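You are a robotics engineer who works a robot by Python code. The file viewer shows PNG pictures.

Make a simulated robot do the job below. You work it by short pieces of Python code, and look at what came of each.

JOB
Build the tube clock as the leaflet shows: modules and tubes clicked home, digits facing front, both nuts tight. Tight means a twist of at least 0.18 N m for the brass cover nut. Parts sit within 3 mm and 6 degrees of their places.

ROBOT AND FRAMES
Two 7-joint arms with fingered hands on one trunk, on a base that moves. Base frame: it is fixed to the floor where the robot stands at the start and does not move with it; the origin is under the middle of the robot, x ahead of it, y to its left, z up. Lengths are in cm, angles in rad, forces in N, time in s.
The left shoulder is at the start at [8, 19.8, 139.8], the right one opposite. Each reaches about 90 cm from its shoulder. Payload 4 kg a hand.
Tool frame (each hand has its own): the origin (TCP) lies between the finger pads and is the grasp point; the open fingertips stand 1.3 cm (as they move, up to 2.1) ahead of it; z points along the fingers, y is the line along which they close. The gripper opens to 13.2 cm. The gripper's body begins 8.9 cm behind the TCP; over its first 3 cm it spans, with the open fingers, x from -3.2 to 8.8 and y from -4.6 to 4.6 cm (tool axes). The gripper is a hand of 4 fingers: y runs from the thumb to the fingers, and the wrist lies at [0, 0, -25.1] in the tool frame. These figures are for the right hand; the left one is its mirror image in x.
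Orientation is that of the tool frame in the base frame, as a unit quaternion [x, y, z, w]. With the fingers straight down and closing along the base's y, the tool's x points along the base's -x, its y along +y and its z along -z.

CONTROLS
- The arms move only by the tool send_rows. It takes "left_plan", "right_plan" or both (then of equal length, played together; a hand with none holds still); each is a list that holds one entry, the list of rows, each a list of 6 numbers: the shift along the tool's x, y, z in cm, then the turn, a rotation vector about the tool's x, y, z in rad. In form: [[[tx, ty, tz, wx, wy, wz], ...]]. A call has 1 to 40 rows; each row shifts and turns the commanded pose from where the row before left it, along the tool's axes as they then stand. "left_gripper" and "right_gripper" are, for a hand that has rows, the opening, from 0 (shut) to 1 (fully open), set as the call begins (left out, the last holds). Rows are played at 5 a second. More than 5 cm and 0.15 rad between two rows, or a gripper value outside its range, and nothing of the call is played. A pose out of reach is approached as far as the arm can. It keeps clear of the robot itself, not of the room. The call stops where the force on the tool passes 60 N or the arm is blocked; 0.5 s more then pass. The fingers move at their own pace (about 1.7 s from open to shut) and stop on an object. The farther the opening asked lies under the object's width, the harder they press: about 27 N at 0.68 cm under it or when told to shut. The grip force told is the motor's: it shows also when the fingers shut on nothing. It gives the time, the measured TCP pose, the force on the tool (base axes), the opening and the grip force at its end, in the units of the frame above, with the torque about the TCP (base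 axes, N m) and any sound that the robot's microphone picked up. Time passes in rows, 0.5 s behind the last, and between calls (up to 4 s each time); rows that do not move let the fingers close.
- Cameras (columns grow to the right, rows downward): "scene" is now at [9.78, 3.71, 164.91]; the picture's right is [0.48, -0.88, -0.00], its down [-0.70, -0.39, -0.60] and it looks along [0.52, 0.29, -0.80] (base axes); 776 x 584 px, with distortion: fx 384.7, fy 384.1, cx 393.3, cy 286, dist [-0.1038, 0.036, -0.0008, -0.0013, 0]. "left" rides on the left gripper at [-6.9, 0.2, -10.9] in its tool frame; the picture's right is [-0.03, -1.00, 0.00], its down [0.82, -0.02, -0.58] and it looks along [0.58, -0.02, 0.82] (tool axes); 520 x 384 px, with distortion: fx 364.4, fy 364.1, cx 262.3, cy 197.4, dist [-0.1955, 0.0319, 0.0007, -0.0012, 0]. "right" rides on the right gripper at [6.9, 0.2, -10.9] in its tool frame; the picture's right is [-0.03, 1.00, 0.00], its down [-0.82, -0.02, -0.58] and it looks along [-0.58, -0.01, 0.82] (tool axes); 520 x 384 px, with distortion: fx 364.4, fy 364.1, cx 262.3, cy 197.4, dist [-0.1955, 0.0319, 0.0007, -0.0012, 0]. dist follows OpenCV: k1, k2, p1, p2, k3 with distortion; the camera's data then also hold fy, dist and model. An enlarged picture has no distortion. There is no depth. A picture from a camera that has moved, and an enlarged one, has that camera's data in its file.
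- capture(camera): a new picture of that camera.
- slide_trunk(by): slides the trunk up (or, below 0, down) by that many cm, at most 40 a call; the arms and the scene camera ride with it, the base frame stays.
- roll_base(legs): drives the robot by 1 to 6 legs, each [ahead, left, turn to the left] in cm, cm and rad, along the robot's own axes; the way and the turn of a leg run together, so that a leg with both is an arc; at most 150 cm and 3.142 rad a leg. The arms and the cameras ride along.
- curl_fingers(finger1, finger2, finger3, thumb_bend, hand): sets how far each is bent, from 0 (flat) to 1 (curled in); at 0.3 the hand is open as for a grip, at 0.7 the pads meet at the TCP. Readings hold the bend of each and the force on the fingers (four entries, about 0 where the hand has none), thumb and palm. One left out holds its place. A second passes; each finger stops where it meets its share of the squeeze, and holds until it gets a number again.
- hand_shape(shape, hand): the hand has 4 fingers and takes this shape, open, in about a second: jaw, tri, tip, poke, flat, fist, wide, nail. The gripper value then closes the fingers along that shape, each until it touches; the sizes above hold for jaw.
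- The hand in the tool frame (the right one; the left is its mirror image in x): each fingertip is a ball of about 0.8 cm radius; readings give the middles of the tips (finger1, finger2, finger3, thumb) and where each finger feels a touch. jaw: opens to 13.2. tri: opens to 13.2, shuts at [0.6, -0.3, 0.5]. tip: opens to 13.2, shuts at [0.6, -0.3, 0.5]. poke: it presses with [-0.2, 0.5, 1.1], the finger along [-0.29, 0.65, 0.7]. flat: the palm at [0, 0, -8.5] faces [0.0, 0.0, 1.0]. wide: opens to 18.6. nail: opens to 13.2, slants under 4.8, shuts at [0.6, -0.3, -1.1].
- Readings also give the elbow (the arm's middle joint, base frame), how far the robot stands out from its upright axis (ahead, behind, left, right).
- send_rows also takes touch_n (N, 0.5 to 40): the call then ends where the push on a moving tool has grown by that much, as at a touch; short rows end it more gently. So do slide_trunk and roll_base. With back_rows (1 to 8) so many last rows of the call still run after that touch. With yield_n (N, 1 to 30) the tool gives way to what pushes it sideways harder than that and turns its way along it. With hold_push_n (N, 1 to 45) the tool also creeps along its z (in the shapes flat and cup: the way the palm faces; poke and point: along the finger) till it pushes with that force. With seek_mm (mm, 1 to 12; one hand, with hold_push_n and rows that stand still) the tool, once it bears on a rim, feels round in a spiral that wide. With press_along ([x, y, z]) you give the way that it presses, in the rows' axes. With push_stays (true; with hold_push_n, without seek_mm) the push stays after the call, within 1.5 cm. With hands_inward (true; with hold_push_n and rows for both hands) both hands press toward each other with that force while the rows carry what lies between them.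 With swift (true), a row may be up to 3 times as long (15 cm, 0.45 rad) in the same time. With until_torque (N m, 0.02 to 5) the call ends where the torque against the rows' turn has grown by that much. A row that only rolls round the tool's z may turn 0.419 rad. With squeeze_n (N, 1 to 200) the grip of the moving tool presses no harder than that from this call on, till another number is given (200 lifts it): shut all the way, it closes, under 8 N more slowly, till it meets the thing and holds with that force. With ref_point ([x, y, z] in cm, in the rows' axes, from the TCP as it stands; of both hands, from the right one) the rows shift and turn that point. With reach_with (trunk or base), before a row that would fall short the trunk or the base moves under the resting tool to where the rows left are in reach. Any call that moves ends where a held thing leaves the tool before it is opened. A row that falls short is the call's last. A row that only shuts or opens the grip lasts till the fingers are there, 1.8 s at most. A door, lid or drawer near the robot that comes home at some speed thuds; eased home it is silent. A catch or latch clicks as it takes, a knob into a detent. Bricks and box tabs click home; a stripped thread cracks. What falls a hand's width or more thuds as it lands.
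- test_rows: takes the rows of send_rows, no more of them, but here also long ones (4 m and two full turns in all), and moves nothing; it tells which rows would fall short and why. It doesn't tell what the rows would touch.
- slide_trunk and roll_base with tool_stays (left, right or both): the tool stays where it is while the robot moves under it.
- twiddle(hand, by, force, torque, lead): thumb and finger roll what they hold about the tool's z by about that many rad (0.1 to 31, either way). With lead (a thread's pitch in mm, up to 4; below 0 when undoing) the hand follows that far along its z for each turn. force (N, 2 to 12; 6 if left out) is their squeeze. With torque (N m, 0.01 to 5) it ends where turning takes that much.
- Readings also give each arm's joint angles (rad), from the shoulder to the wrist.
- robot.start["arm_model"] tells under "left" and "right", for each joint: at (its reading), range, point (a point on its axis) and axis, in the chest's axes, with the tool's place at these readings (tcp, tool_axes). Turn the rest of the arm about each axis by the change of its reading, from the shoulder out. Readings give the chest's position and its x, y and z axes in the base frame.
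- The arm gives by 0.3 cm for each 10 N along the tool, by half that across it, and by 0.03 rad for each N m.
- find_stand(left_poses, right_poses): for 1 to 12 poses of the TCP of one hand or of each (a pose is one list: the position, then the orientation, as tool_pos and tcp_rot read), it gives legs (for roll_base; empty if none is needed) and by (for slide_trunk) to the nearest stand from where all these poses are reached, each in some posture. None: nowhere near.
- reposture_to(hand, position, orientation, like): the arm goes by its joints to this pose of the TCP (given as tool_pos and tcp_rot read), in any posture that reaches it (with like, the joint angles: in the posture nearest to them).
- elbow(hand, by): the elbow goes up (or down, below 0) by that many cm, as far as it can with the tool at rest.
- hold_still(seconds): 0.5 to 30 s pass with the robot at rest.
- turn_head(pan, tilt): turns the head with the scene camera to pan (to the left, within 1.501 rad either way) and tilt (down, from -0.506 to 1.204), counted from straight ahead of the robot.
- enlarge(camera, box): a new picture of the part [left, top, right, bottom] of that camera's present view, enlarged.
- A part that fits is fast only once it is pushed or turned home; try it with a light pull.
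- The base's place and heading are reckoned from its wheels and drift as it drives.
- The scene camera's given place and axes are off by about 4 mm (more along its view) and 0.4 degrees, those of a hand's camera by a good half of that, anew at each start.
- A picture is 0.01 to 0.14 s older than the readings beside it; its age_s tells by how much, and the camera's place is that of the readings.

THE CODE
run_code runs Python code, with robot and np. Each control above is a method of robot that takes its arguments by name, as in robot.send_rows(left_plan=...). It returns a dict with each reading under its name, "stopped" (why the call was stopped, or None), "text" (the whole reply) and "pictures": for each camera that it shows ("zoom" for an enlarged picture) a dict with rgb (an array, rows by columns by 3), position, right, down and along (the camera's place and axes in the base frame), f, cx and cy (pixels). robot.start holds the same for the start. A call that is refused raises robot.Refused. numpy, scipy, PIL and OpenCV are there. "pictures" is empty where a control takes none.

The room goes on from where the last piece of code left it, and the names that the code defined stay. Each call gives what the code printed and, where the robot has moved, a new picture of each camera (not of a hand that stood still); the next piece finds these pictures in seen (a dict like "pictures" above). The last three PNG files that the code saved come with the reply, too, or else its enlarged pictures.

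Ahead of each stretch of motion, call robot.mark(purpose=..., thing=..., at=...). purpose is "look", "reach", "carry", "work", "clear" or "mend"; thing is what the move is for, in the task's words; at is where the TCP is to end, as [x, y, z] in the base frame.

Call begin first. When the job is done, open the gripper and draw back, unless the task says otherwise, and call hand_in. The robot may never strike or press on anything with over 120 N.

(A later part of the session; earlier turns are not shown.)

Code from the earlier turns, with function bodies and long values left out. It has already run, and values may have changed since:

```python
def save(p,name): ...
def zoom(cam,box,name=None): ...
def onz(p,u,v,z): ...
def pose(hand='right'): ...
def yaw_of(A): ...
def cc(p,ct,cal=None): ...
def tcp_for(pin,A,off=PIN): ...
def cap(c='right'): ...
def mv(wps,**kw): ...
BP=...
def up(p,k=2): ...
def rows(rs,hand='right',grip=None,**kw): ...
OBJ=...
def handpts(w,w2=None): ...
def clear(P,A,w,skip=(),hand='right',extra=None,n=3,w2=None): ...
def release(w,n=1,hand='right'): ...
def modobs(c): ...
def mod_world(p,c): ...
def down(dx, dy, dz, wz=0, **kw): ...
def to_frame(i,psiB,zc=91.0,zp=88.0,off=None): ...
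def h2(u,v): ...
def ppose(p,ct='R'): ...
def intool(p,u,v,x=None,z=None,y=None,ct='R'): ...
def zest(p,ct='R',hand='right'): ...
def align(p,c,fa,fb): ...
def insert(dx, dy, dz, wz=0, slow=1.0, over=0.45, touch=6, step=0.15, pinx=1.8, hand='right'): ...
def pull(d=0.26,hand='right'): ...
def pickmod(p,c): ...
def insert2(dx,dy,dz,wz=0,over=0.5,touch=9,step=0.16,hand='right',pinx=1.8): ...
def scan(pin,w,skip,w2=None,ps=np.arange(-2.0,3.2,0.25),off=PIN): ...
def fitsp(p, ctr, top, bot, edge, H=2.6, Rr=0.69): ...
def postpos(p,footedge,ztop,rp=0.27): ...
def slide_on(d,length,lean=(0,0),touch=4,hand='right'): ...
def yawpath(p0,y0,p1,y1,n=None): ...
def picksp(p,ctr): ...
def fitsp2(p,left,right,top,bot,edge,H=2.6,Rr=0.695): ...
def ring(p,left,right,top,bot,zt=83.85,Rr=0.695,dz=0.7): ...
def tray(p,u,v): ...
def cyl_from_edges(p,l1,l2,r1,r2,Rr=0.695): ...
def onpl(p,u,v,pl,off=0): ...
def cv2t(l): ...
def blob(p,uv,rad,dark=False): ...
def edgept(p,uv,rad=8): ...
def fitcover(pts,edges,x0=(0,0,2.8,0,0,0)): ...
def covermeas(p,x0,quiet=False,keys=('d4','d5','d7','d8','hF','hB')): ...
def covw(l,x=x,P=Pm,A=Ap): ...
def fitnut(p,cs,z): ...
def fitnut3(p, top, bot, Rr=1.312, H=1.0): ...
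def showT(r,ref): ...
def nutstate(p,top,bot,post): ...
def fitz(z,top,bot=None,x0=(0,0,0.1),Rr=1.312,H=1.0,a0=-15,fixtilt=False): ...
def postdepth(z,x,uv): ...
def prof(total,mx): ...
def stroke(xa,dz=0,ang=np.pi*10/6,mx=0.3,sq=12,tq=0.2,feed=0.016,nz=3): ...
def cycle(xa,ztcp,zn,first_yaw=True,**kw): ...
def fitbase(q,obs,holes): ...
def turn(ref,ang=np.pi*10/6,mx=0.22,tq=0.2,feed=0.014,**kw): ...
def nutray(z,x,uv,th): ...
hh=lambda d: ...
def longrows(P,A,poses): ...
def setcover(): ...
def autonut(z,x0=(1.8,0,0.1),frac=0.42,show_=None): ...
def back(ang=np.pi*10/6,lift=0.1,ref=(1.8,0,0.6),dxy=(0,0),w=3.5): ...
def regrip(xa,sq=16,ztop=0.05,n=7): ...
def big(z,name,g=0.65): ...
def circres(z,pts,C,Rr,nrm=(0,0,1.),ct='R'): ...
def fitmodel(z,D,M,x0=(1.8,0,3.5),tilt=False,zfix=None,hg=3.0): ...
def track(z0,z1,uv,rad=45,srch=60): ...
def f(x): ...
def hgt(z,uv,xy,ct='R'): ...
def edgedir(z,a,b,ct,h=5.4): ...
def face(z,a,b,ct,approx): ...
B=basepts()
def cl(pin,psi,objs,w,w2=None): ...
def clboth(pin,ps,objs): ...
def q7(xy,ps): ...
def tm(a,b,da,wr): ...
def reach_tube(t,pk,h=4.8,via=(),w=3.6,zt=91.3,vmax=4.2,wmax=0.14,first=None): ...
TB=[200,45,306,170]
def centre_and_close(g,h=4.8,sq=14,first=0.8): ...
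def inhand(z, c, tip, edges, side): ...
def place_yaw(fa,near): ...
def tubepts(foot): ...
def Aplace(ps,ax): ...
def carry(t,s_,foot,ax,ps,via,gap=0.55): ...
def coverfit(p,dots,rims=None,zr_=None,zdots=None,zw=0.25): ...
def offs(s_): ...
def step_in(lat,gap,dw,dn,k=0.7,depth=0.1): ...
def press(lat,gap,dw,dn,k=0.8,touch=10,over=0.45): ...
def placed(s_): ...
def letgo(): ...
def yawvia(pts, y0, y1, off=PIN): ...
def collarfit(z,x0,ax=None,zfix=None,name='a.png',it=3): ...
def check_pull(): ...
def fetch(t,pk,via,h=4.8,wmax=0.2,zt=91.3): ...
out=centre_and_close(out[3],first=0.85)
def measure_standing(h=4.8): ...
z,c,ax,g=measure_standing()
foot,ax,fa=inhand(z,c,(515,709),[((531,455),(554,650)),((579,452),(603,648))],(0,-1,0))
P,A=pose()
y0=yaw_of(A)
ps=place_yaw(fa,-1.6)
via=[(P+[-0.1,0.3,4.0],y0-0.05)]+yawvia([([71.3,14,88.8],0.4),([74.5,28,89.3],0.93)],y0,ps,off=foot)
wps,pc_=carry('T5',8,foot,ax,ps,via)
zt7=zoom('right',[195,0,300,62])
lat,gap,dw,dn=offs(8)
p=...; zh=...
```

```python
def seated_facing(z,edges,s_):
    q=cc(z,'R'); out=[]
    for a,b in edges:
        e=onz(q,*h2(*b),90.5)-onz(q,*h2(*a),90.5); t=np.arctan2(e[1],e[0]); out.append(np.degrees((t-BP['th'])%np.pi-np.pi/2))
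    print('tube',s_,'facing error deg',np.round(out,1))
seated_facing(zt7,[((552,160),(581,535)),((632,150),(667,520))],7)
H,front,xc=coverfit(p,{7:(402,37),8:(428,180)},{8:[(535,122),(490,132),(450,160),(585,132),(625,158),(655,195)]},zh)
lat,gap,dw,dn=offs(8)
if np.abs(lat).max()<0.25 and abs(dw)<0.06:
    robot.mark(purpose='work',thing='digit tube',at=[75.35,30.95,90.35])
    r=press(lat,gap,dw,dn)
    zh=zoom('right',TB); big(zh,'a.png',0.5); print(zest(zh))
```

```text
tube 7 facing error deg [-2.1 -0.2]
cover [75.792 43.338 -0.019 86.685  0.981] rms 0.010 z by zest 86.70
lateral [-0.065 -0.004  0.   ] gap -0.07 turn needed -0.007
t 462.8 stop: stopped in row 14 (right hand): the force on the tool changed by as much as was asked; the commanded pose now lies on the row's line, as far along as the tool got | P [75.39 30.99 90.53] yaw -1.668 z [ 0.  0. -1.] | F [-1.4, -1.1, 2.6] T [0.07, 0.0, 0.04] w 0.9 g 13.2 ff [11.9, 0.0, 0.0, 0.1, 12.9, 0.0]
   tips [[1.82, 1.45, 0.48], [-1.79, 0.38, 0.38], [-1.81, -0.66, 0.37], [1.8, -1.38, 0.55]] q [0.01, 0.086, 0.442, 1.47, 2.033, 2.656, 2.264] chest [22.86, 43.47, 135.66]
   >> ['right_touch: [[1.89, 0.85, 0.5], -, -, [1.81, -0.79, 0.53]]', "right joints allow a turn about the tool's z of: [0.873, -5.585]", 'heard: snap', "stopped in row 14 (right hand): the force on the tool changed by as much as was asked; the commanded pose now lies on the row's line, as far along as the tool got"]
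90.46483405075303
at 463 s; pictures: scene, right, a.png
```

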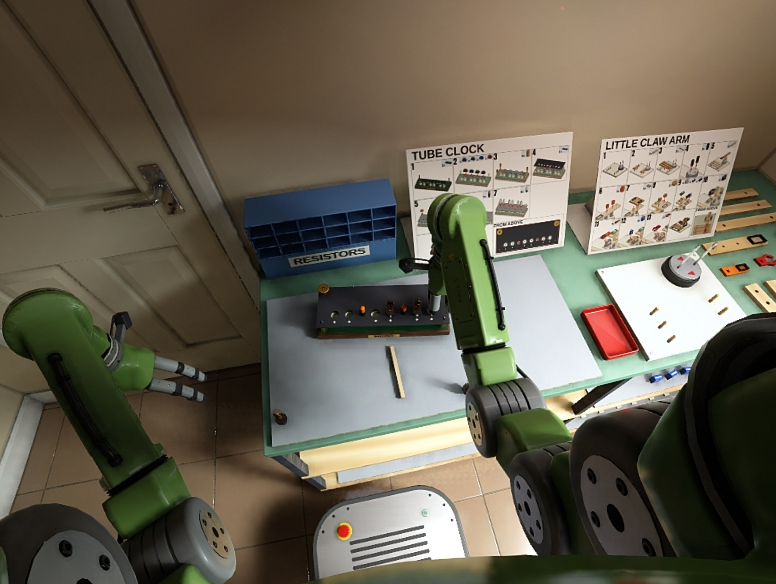

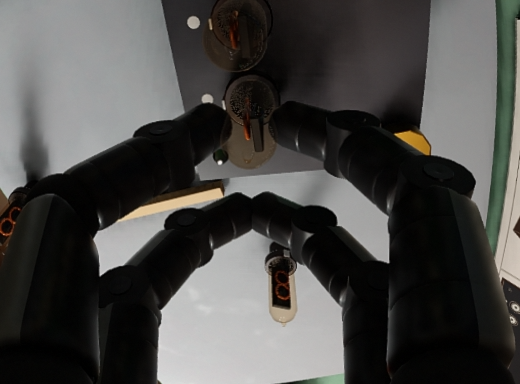

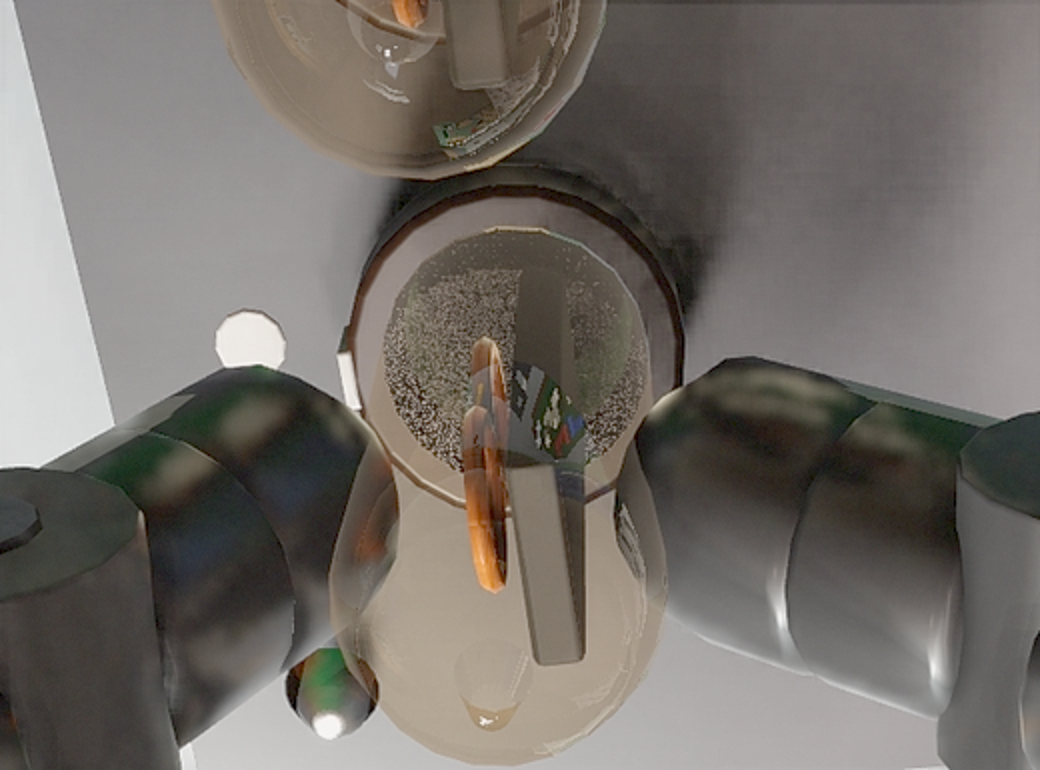

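```python
r=pull(0.38)
if r['right_mean force'][2]<-1.2:
    placed(8); r=letgo(); P,A=pose(); y0=yaw_of(A); pk=-0.86
    via=yawvia([([75.6,31,94.7],0.03),([75.6,21,93.5],0.85)],y0,pk)
    out=fetch('T3',pk,via,h=5.35,wmax=0.14)
```

```text
t 464.0 stop: None | P [75.4  30.88 90.43] yaw -1.670 z [-0.003 -0.003 -1.   ] | F [0.2, -2.6, -4.4] T [-0.09, 0.0, -0.04] w 0.91 g 14.3 ff [11.6, 0.0, 0.1, 0.1, 11.5, 0.0]
   tips [[1.82, 1.45, 0.48], [-1.79, 0.38, 0.38], [-1.81, -0.66, 0.37], [1.82, -1.35, 0.41]] q [0.005, 0.079, 0.452, 1.471, 2.018, 2.669, 2.258] chest [22.98, 43.33, 135.69]
   >> ['right_touch: [[1.95, 0.84, 0.45], -, -, [1.79, -0.87, 0.4]]', "right joints allow a turn about the tool's z of: [0.873, -5.585]"]
PULL [-0.04, -2.53, -4.14]
t 467.5 stop: None | P [75.45 30.92 93.54] yaw -1.668 z [-0.003  0.    -1.   ] | F [-0.1, 0.0, 0.2] T [0.02, 0.02, -0.01] w 3.39 g 0.1 ff [0.0, 0.1, 0.1, 0.1, 0.0, 0.0]
   tips [[1.77, 2.4, 0.43], [-1.8, 2.38, 0.52], [-1.85, -2.35, 0.51], [1.78, -2.43, 0.49]] q [0.009, 0.007, 0.653, 1.377, 1.925, 2.777, 2.159] chest [22.96, 43.45, 136.18]
   >> ["right joints allow a turn about the tool's z of: [0.873, -5.585]"]
[(0.75, 'T3'), (1.68, 'tube8'), (1.76, 'tip8'), (3.05, 'tube7')] ('every row is in reach', 10)
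10 every row is in reach
right fingertips at the last pose, as now bent (base frame): [[77.4, 20.4, 86.5], [79.8, 17.7, 86.5], [76.1, 14.5, 86.5], [73.8, 17.3, 86.5]]
t 469.9 stop: None | P [76.72 17.41 86.8 ] yaw -0.860 z [ 0.001 -0.007 -1.   ] | F [0.8, -0.6, 0.0] T [0.0, 0.03, 0.05] w 3.74 g 0.0 ff [0.0, 0.0, 0.0, 0.0, 0.1, 0.0]
   tips [[1.79, 2.57, 0.53], [-1.8, 2.64, 0.46], [-1.75, -2.61, 0.46], [1.79, -2.6, 0.5]] q [0.321, 0.045, 0.567, 1.218, 2.293, 2.306, 1.412] chest [22.94, 43.43, 136.15]
   >> ["right joints allow a turn about the tool's z of: [1.571, -4.712]"]
collar top [1.909 0.039 3.757] med res px 0.27
collar top [1.906 0.039 3.762] med res px 0.20
grip pt [1.886 0.034 0.453]
at 470 s; pictures: scene, right, a.png
```

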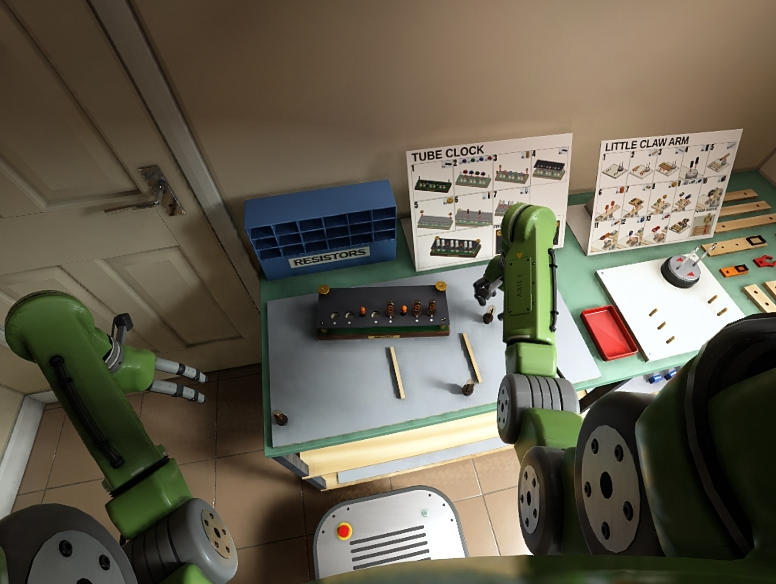

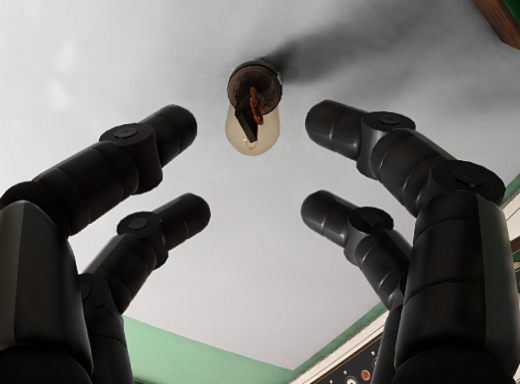

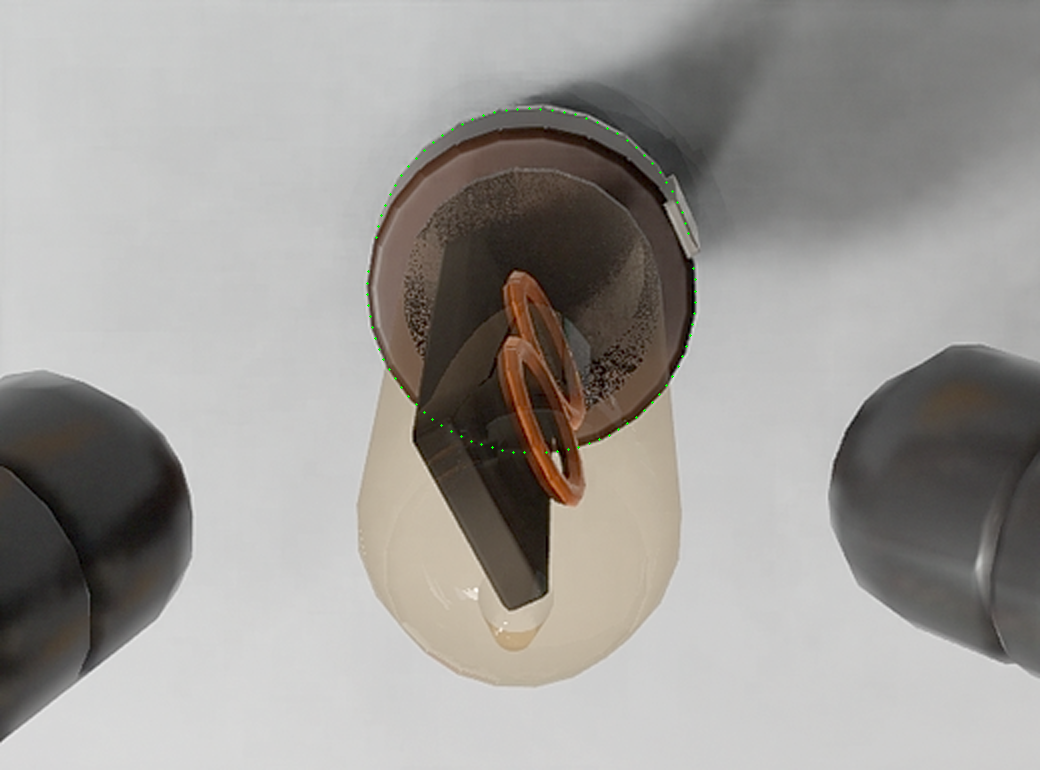

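```python
out=centre_and_close(out[3],h=5.35,first=0.7)
```

```text
t 471.0 stop: None | P [76.84 17.42 86.95] yaw -0.860 z [ 0.004 -0.006 -1.   ] | F [-0.4, -0.1, -0.3] T [-0.02, 0.0, -0.01] w 2.59 g 0.0 ff [0.0, 0.0, 0.0, 0.0, 0.1, 0.1]
   tips [[1.82, 2.0, 0.46], [-1.78, 1.99, 0.48], [-1.85, -2.02, 0.51], [1.78, -2.17, 0.52]] q [0.319, 0.044, 0.571, 1.22, 2.29, 2.309, 1.41] chest [22.95, 43.41, 136.14]
   >> ["right joints allow a turn about the tool's z of: [1.571, -4.538]"]
collar top [ 1.862 -0.06   3.796] med res px 0.14
collar top [ 1.858 -0.059  3.806] med res px 0.15
grip pt [ 1.83  -0.058  0.496]
t 472.7 stop: None | P [76.84 17.42 86.94] yaw -0.860 z [ 0.004 -0.006 -1.   ] | F [0.5, 0.0, 0.0] T [0.05, -0.02, 0.0] w 0.89 g 6.2 ff [5.2, 0.0, 0.0, 0.1, 5.1, 0.0]
   tips [[1.74, 1.45, 0.5], [-1.77, 0.61, 0.47], [-1.86, -0.64, 0.6], [1.76, -1.46, 0.53]] q [0.319, 0.044, 0.571, 1.22, 2.29, 2.309, 1.41] chest [22.95, 43.41, 136.14]
   >> ['right_touch: [[1.93, 0.91, 0.49], -, -, [1.87, -0.9, 0.48]]', "right joints allow a turn about the tool's z of: [1.571, -4.538]"]
t 473.4 stop: None | P [76.84 17.42 86.95] yaw -0.860 z [ 0.004 -0.006 -1.   ] | F [-0.2, 1.4, 0.6] T [-0.01, -0.02, 0.01] w 0.85 g 14.3 ff [12.5, 0.0, 0.0, 0.1, 12.5, 0.0]
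   tips [[1.77, 1.36, 0.55], [-1.79, 0.54, 0.47], [-1.82, -0.55, 0.33], [1.76, -1.46, 0.53]] q [0.319, 0.044, 0.571, 1.22, 2.29, 2.309, 1.41] chest [22.95, 43.41, 136.14]
   >> ['right_touch: [[1.88, 0.91, 0.47], -, -, [1.73, -0.9, 0.48]]', "right joints allow a turn about the tool's z of: [1.571, -4.538]"]
collar top [1.871 0.037 3.74 ] med res px 0.25
collar top [1.87  0.037 3.744] med res px 0.33
grip pt [1.842 0.038 0.434]
at 473 s; pictures: scene, right, a.png
```

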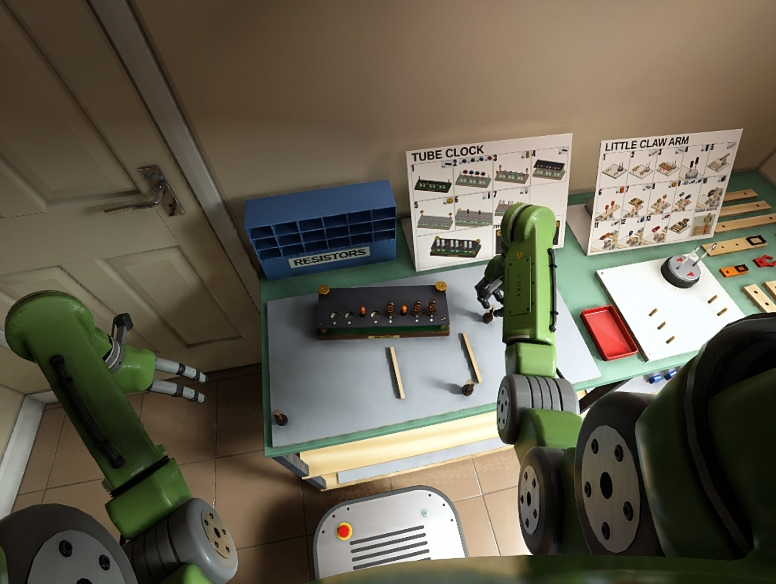

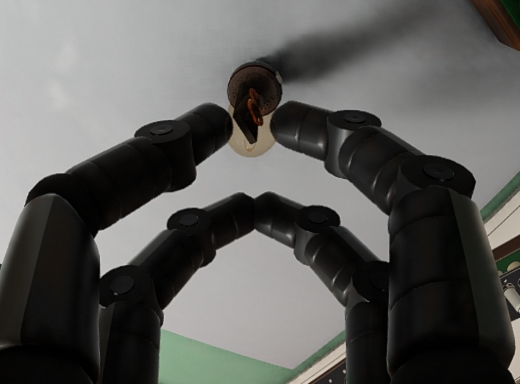

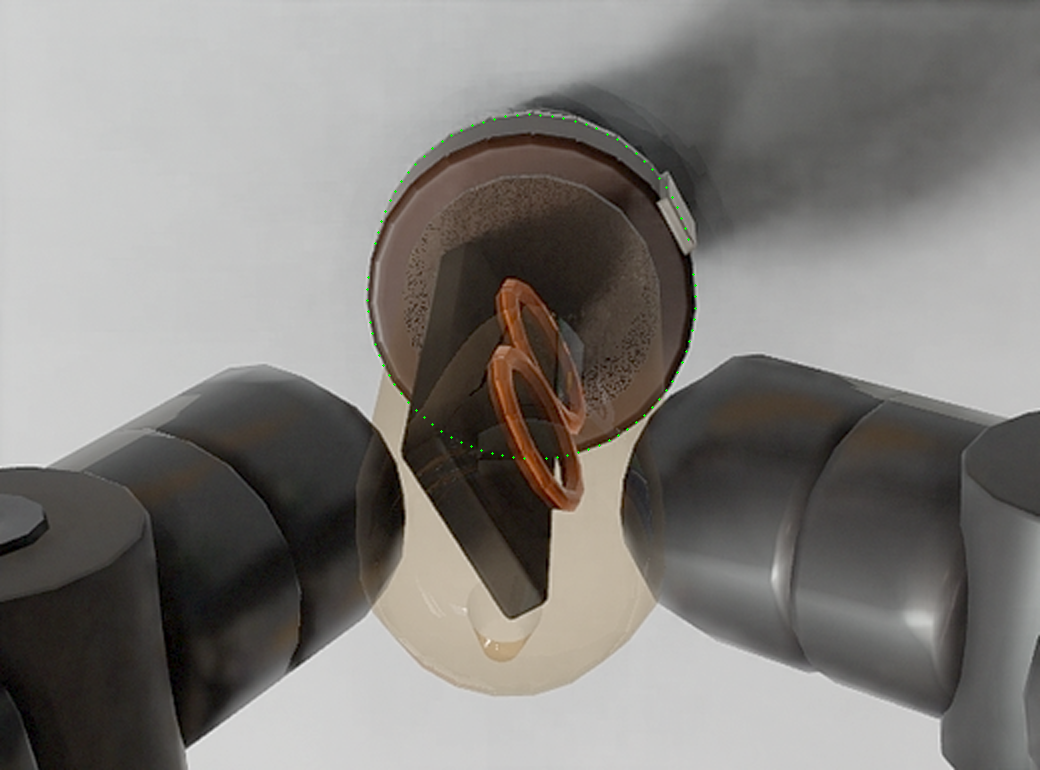

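```python
z,c,ax,g=out
foot,ax,fa=inhand(z,c,(500,648),[((403,458),(508,617)),((443,439),(544,598))],(0.4,1,0))
P,A=pose(); y0=yaw_of(A); ps=place_yaw(fa,1.1); print('place yaw',ps)
Ap=Aplace(ps,ax); Pz=tcp_for([*B['s4'][:2],85.15],Ap,off=foot); print('seated clearance',clear(Pz,Ap,1.6,w2=0,skip=('T3',)),clear(Pz,Ap,3.2,skip=('T3',)))
via=[(P+[-0.3,0.2,3.5],y0+0.05)]+yawvia([([70.0,27,87.2],0.4),([69.3,40,88.6],0.88),([73.5,44.8,89.1],1.0)],y0,ps,off=foot)
wps,pc_=carry('T3',4,foot,ax,ps,via)
if pc_[0][0]>0.45:
    del OBJ['T3']
    robot.mark(purpose='carry',thing='digit tube',at=[float(v) for v in wps[-1][0]-[0,0,2.05]])
    r=mv(wps,vmax=3.5,rnd=2.0)
    p=cap('right'); save(up(p),'b.png'); zh=zoom('right',TB); big(zh,'a.png',0.5)
```

```text
axis [-0.008 -0.013 -1.   ] foot [1.887 0.063 5.783] grip [ 1.844 -0.005  0.5  ] facing in tool [1.076 1.083] edge len 1.13
place yaw 1.0601628206692482
seated clearance [(0.62, 'lamp3'), (0.79, 'lamp3b'), (1.01, 'tube5')] [(0.82, 'lamp3'), (0.9, 'lamp3b'), (1.2, 'tube5')]
[(0.55, 'cov-1_0'), (0.55, 'cov-1_2'), (0.55, 'cov2_2'), (1.04, 'tube5')] ('every row is in reach', 17)
t 477.5 stop: None | P [76.63 46.44 93.16] yaw 1.063 z [ 0.012  0.003 -1.   ] | F [0.0, 0.1, -0.8] T [0.01, 0.02, 0.02] w 0.85 g 14.1 ff [12.4, 0.1, 0.0, 0.1, 12.5, 0.0]
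   tips [[1.77, 1.36, 0.55], [-1.79, 0.54, 0.47], [-1.82, -0.55, 0.33], [1.76, -1.46, 0.53]] q [-0.316, 0.086, 0.901, 0.894, 2.248, 2.372, 0.079] chest [22.9, 43.62, 135.69]
   >> ['right_touch: [[1.85, 0.82, 0.51], -, -, [1.77, -0.9, 0.49]]', "right joints allow a turn about the tool's z of: [3.142, -3.316]"]
at 477 s; pictures: scene, right, b.png, a.png
```

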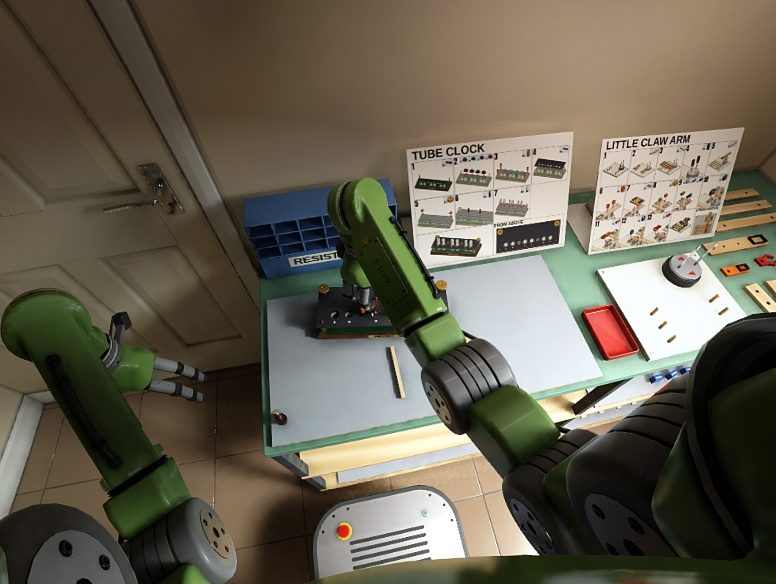

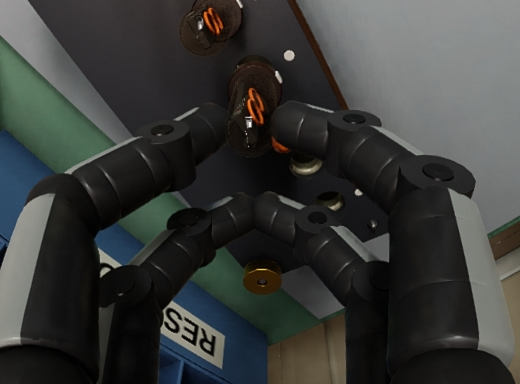

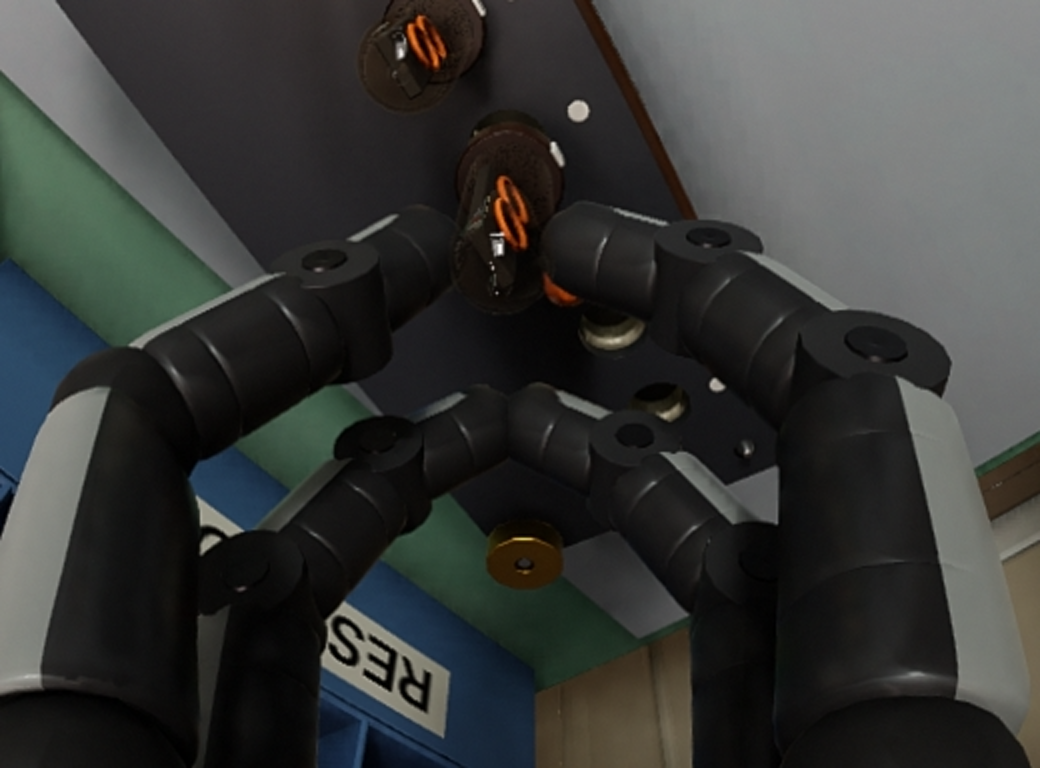

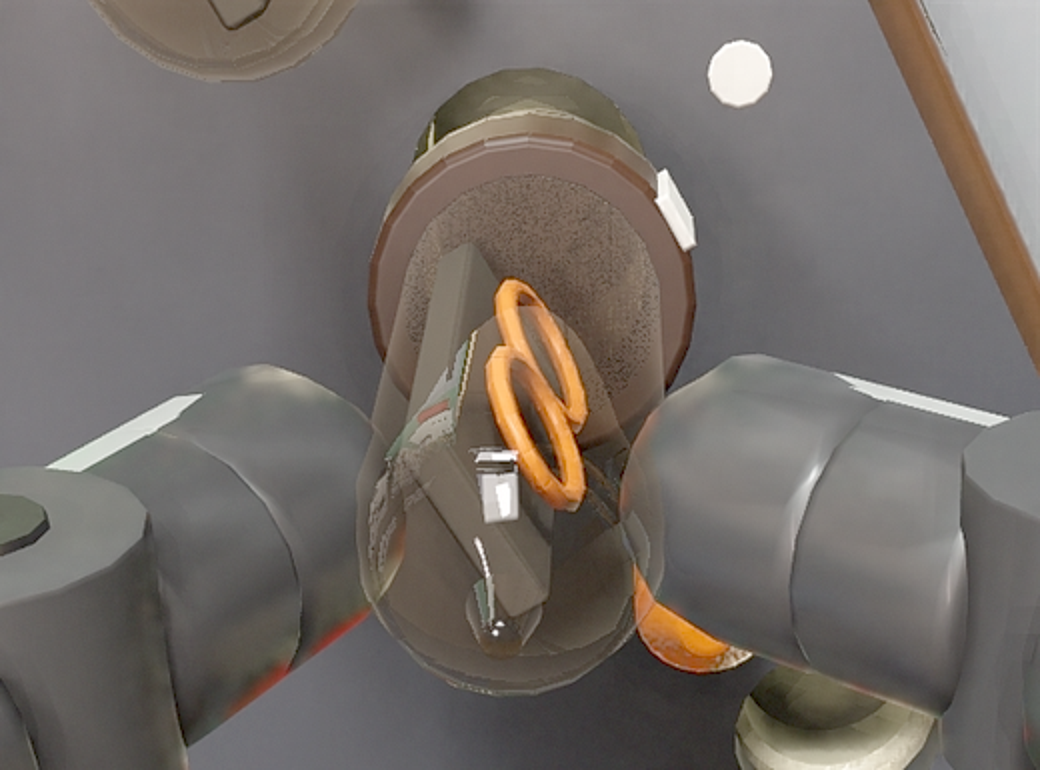

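```python
zt5=zoom('right',[170,0,270,62]); big(zt5,'t.png',0.5)
H,front,xc=coverfit(p,{4:(578,110)},{4:[(527,68),(480,77),(440,105),(416,150),(575,77),(612,102),(640,148)]},zh)
lat,gap,dw,dn=offs(4)
if np.abs(lat).max()<0.45 and abs(dw)<0.15:
    r=step_in(lat,gap,dw,dn,k=0.75)
    p=cap('right'); save(up(p),'b.png'); zh=zoom('right',TB); big(zh,'a.png',0.5)
```

```text
cover [75.84  43.252 -0.019 86.691  0.954] rms 0.005 z by zest 86.65
lateral [-0.028 -0.106  0.001] gap 0.74 turn needed 0.006
t 478.5 stop: None | P [76.82 46.41 92.44] yaw 1.063 z [ 0.013  0.001 -1.   ] | F [0.0, 0.0, 0.0] T [-0.02, 0.02, -0.01] w 0.85 g 14.3 ff [12.3, 0.0, 0.1, 0.1, 12.4, 0.1]
   tips [[1.77, 1.36, 0.55], [-1.79, 0.54, 0.47], [-1.82, -0.55, 0.33], [1.76, -1.46, 0.53]] q [-0.314, 0.094, 0.867, 0.899, 2.271, 2.339, 0.103] chest [22.94, 43.66, 135.69]
   >> ['right_touch: [[1.87, 0.87, 0.48], -, -, [1.82, -0.98, 0.43]]', "right joints allow a turn about the tool's z of: [3.142, -3.316]"]
at 479 s; pictures: scene, right, t.png, b.png, a.png
```

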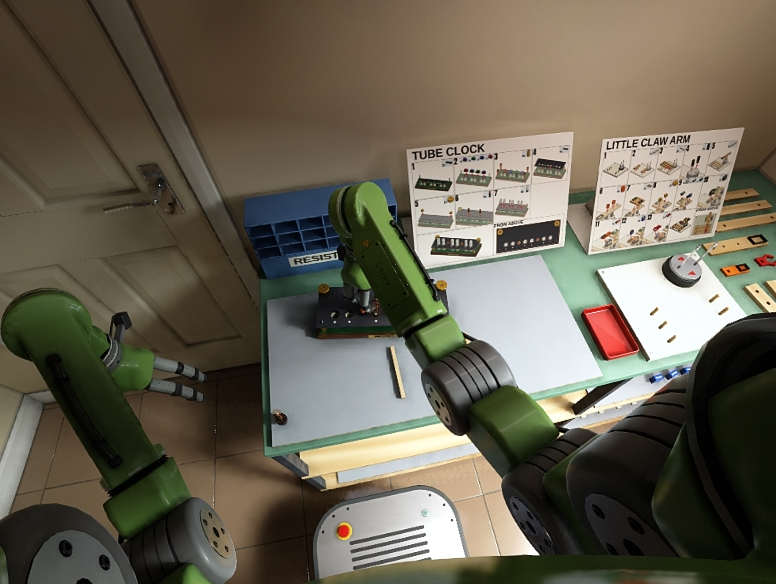

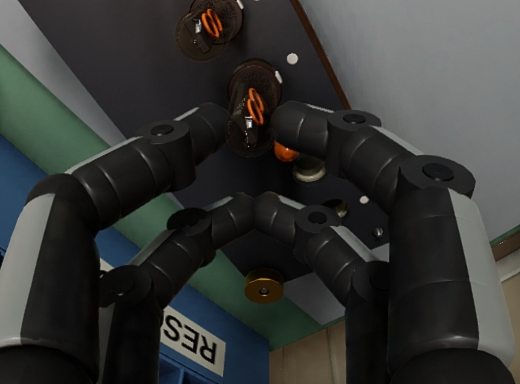

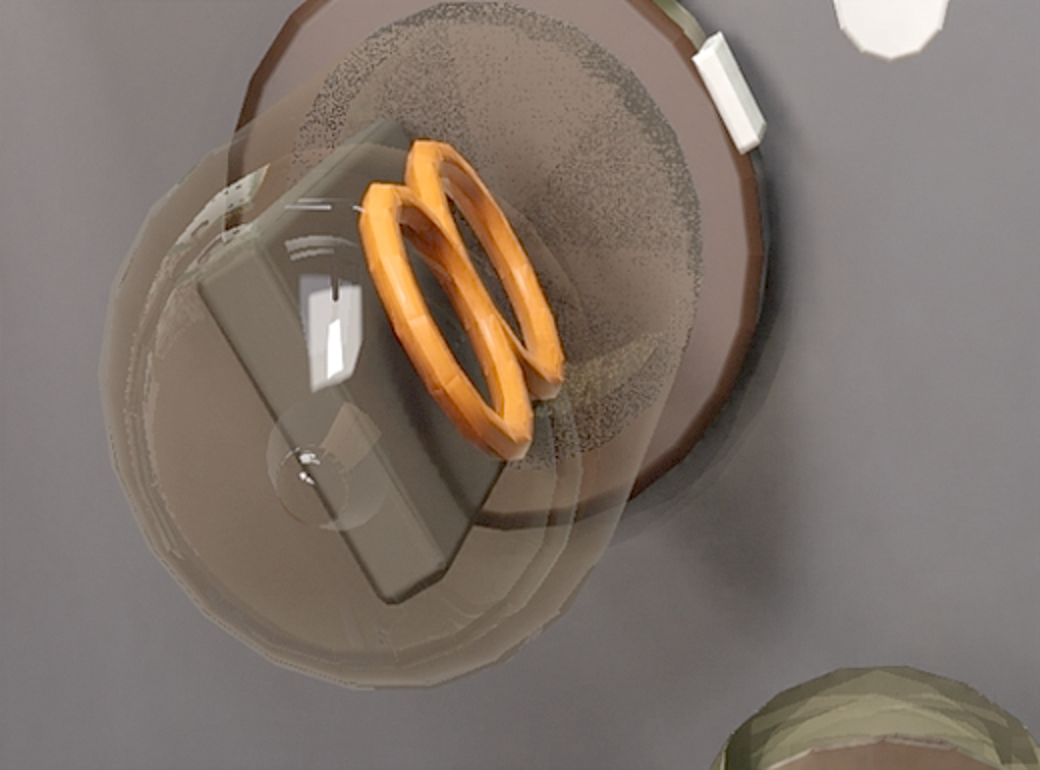

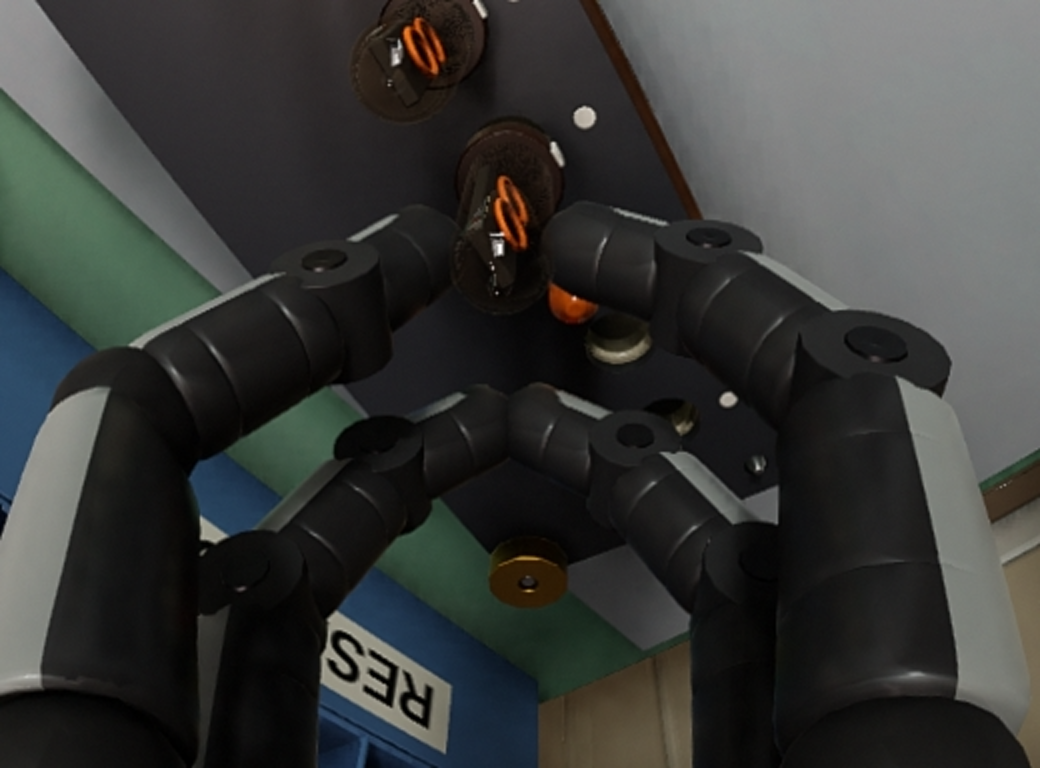

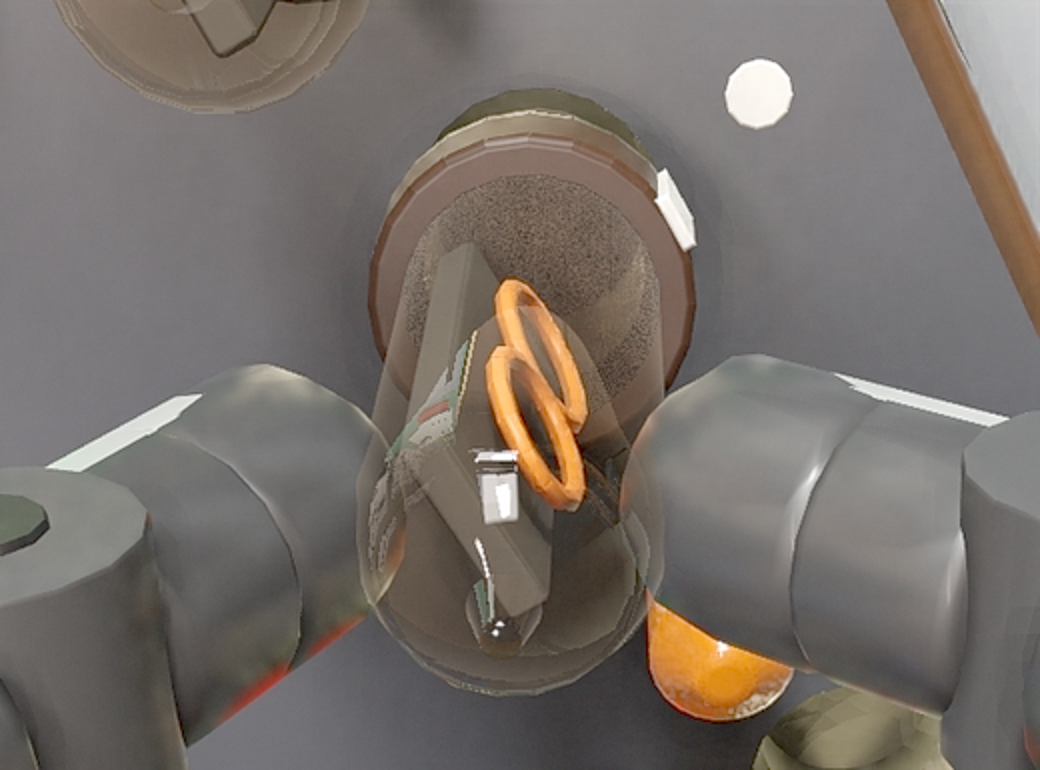

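```python
H,front,xc=coverfit(p,{4:(584,117),1:(728,399)},{4:[(538,88),(490,97),(440,135),(585,98),(625,125),(650,160)]},zh); lat,gap,dw,dn=offs(4)
print(lat,gap,dw,dn)
import inspect
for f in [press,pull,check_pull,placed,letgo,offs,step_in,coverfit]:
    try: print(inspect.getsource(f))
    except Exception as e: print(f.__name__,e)
```

```text
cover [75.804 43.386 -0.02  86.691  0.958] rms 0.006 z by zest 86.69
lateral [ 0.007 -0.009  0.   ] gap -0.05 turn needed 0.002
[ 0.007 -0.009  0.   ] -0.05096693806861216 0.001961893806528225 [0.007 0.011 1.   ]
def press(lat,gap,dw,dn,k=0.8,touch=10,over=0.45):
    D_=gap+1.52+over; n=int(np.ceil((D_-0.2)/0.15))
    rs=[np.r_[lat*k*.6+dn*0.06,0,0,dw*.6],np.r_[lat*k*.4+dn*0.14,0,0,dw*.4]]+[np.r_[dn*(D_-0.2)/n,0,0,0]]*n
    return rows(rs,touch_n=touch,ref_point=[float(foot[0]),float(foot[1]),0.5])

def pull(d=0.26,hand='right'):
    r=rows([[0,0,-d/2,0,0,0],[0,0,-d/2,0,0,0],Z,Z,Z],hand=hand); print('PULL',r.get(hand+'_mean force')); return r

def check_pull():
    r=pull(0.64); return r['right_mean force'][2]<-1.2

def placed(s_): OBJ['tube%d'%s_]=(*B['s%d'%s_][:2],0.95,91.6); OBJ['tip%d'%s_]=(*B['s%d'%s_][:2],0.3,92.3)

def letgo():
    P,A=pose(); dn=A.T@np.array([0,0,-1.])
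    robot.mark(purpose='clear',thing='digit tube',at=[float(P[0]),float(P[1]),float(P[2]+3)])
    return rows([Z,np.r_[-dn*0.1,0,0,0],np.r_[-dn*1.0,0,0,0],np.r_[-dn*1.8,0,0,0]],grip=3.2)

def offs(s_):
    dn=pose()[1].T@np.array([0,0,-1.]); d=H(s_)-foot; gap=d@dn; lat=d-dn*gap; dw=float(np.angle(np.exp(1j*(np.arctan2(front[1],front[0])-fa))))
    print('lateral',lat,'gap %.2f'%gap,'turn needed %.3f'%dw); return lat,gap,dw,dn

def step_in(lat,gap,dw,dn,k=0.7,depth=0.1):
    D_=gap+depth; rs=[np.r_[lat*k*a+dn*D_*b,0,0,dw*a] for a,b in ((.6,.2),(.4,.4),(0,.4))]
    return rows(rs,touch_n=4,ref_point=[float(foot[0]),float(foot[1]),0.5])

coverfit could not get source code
at 479 s; pictures: none, as the robot has not moved
```

```python
robot.mark(purpose='work',thing='digit tube',at=[76.8,46.4,91.0])
r=press(lat,gap,dw,dn)
print(r['text'][-900:])
```

```text
t 482.0 stop: stopped in row 14 (right hand): the force on the tool changed by as much as was asked; the commanded pose now lies on the row's line, as far along as the tool got | P [76.75 46.51 90.95] yaw 1.052 z [ 0.012 -0.    -1.   ] | F [0.0, -2.6, 2.8] T [-0.07, -0.03, 0.0] w 0.89 g 13.5 ff [14.0, 0.1, 0.1, 0.0, 14.7, 0.1]
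   tips [[1.8, 1.41, 0.44], [-1.79, 0.54, 0.47], [-1.82, -0.55, 0.33], [1.91, -1.42, 0.5]] q [-0.318, 0.108, 0.822, 0.904, 2.299, 2.295, 0.143] chest [22.89, 43.6, 135.68]
   >> ['right_touch: [[1.99, 0.94, 0.42], -, -, [1.83, -0.85, 0.48]]', "right joints allow a turn about the tool's z of: [2.967, -3.316]", 'heard: snap', "stopped in row 14 (right hand): the force on the tool changed by as much as was asked; the commanded pose now lies on the row's line, as far along as the tool got"]
right_shape: tip
right_bend: [0.67, 0.71, 0.71, 0.66]
right_finger forces: [14.0, 0.1, 0.1, 0.0, 14.7, 0.1]
right_fingertips: [[1.8, 1.41, 0.44], [-1.79, 0.54, 0.47], [-1.82, -0.55, 0.33], [1.91, -1.42, 0.5]]
right_touch: [[1.99, 0.94, 0.42], -, -, [1.83, -0.85, 0.48]]
right_joint angles: [-0.318, 0.108, 0.822, 0.904, 2.299, 2.295, 0.143]
right_elbow: [49.28, 32.73, 111.89]
right joints allow a turn about the tool's z of: [2.967, -3.316]
trunk travel left (down, up): [-76.6, 7.4]
robot x, y, heading: [22.46, 43.35, 0.144]
stands out: [59.5, 27.5, 42.5, 28.3]
chest position: [22.89, 43.6, 135.68]
chest axes: [[0.9893, 0.1456, -0.0016], [-0.1456, 0.9893, -0.0003], [0.0015, 0.0005, 1.0]]
head pan, tilt: [-0.202, 0.979]
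heard: snap
stopped in row 14 (right hand): the force on the tool changed by as much as was asked; the commanded pose now lies on the row's line, as far along as the tool got
at 482 s; pictures: scene, right
```

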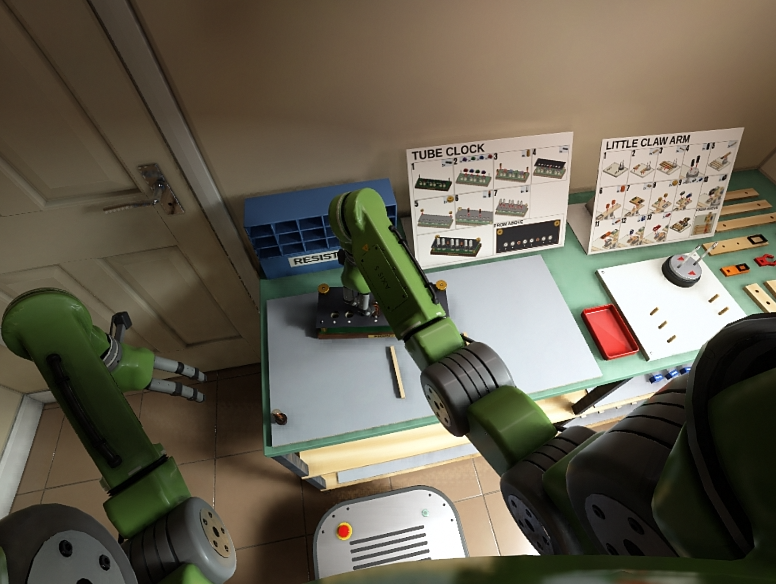

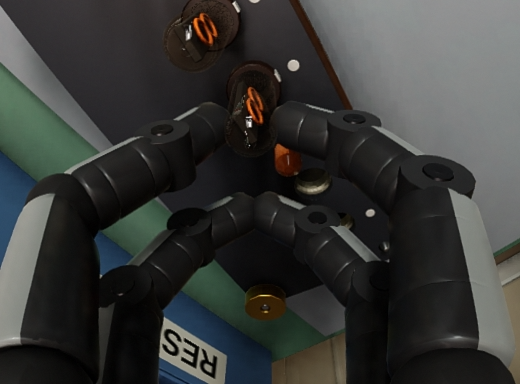

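```python
r=pull(0.38)
print(OBJ)
```

```text
t 483.0 stop: None | P [76.65 46.48 91.12] yaw 1.054 z [ 0.016  0.005 -1.   ] | F [-0.5, -2.9, -3.9] T [0.04, -0.03, 0.05] w 0.85 g 14.5 ff [11.7, 0.1, 0.1, 0.1, 12.9, 0.0]
   tips [[1.79, 1.39, 0.49], [-1.79, 0.54, 0.47], [-1.82, -0.55, 0.33], [1.91, -1.42, 0.5]] q [-0.316, 0.099, 0.829, 0.909, 2.299, 2.299, 0.14] chest [22.99, 43.5, 135.74]
   >> ['right_touch: [[1.92, 0.84, 0.54], -, -, [1.76, -0.84, 0.53]]', "right joints allow a turn about the tool's z of: [2.967, -3.316]"]
PULL [-0.07, -1.9, -3.7]
{'T1': (np.float64(54.48), np.float64(64.6), 1.0, 88.15), 'T2': (np.float64(58.78), np.float64(26.35), 1.0, 88.15), 'BL': (np.float64(82.22550787612346), np.float64(56.536382575909364), 1.35, 88.1), 'BR': (np.float64(81.70377683763618), np.float64(29.78433604248834), 1.35, 88.1), 'FL': (np.float64(74.22356853045723), np.float64(56.69244017395186), 0.3, np.float64(87.00596926596192)), 'FR': (np.float64(73.70183749196995), np.float64(29.940393640530836), 0.3, np.float64(87.00596926596192)), 'lamp3': (np.float64(75.91747630776189), np.float64(47.765395890194554), 0.2, 89.4), 'cov-1_-12': (np.float64(74.58645556633805), np.float64(30.801875251404624), 2.1, 86.68), 'cov-1_-10': (np.float64(74.63520247686554), np.float64(33.3013999539659), 2.1, 86.68), 'cov-1_-7': (np.float64(74.68394938739303), np.float64(35.80092465652717), 2.1, 86.68), 'cov-1_-5': (np.float64(74.73269629792051), np.float64(38.30044935908845), 2.1, 86.68), 'cov-1_-2': (np.float64(74.78144320844801), np.float64(40.79997406164972), 2.1, 86.68), 'cov-1_0': (np.float64(74.8301901189755), np.float64(43.299498764210995), 2.1, 86.68), 'cov-1_2': (np.float64(74.87893702950298), np.float64(45.79902346677227), 2.1, 86.68), 'cov-1_5': (np.float64(74.92768394003048), np.float64(48.29854816933354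), 2.1, 86.68), 'cov-1_7': (np.float64(74.97643085055796), np.float64(50.79807287189482), 2.1, 86.68), 'cov-1_10': (np.float64(75.02517776108544), np.float64(53.29759757445609), 2.1, 86.68), 'cov-1_12': (np.float64(75.07392467161294), np.float64(55.797122277017365), 2.1, 86.68), 'cov2_-12': (np.float64(77.58588520941157), np.float64(30.743378958771636), 2.1, 86.68), 'cov2_-10': (np.float64(77.63463211993907), np.float64(33.24290366133291), 2.1, 86.68), 'cov2_-7': (np.float64(77.68337903046655), np.float64(35.742428363894184), 2.1, 86.68), 'cov2_-5': (np.float64(77.73212594099404), np.float64(38.24195306645546), 2.1, 86.68), 'cov2_-2': (np.float64(77.78087285152154), np.float64(40.74147776901673), 2.1, 86.68), 'cov2_0': (np.float64(77.82961976204902), np.float64(43.24100247157801), 2.1, 86.68), 'cov2_2': (np.float64(77.8783666725765), np.float64(45.74052717413928), 2.1, 86.68), 'cov2_5': (np.float64(77.927113583104), np.float64(48.240051876700555), 2.1, 86.68), 'cov2_7': (np.float64(77.97586049363149), np.float64(50.73957657926183), 2.1, 86.68), 'cov2_10': (np.float64(78.02460740415897), np.float64(53.2391012818231), 2.1, 86.68), 'cov2_12': (np.float64(78.07335431468647), np.float64(55.73862598438438), 2.1, 86.68), 'cov5_-12': (np.float64(80.78527682869), np.float64(30.680982913296454), 2.1, 86.68), 'cov5_-10': (np.float64(80.8340237392175), np.float64(33.18050761585773), 2.1, 86.68), 'cov5_-7': (np.float64(80.88277064974498), np.float64(35.680032318419), 2.1, 86.68), 'cov5_-5': (np.float64(80.93151756027247), np.float64(38.179557020980276), 2.1, 86.68), 'cov5_-2': (np.float64(80.98026447079997), np.float64(40.67908172354155), 2.1, 86.68), 'cov5_0': (np.float64(81.02901138132745), np.float64(43.178606426102824), 2.1, 86.68), 'cov5_2': (np.float64(81.07775829185493), np.float64(45.6781311286641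), 2.1, 86.68), 'cov5_5': (np.float64(81.12650520238243), np.float64(48.17765583122537), 2.1, 86.68), 'cov5_7': (np.float64(81.17525211290992), np.float64(50.67718053378665), 2.1, 86.68), 'cov5_10': (np.float64(81.2239990234374), np.float64(53.17670523634792), 2.1, 86.68), 'cov5_12': (np.float64(81.2727459339649), np.float64(55.676229938909195), 2.1, 86.68), 'lamp6': (np.float64(75.74252369223811), np.float64(38.79460410980545), 0.2, 89.4), 'lamp3b': (np.float64(75.91747630776189), np.float64(47.765395890194554), 0.58, 88.95), 'lamp6b': (np.float64(75.74252369223811), np.float64(38.79460410980545), 0.58, 88.95), 'tube5': (np.float64(75.79885163266961), np.float64(41.68285029873126), 0.95, 91.6), 'tip5': (np.float64(75.79885163266961), np.float64(41.68285029873126), 0.3, 92.3), 'tube7': (np.float64(75.68600791089374), np.float64(35.89672627454898), 0.95, 91.6), 'tip7': (np.float64(75.68600791089374), np.float64(35.89672627454898), 0.3, 92.3), 'tube8': (np.float64(75.62344148123009), np.float64(32.68859811210571), 0.95, 91.6), 'tip8': (np.float64(75.62344148123009), np.float64(32.68859811210571), 0.3, 92.3)}
at 483 s; pictures: scene
```

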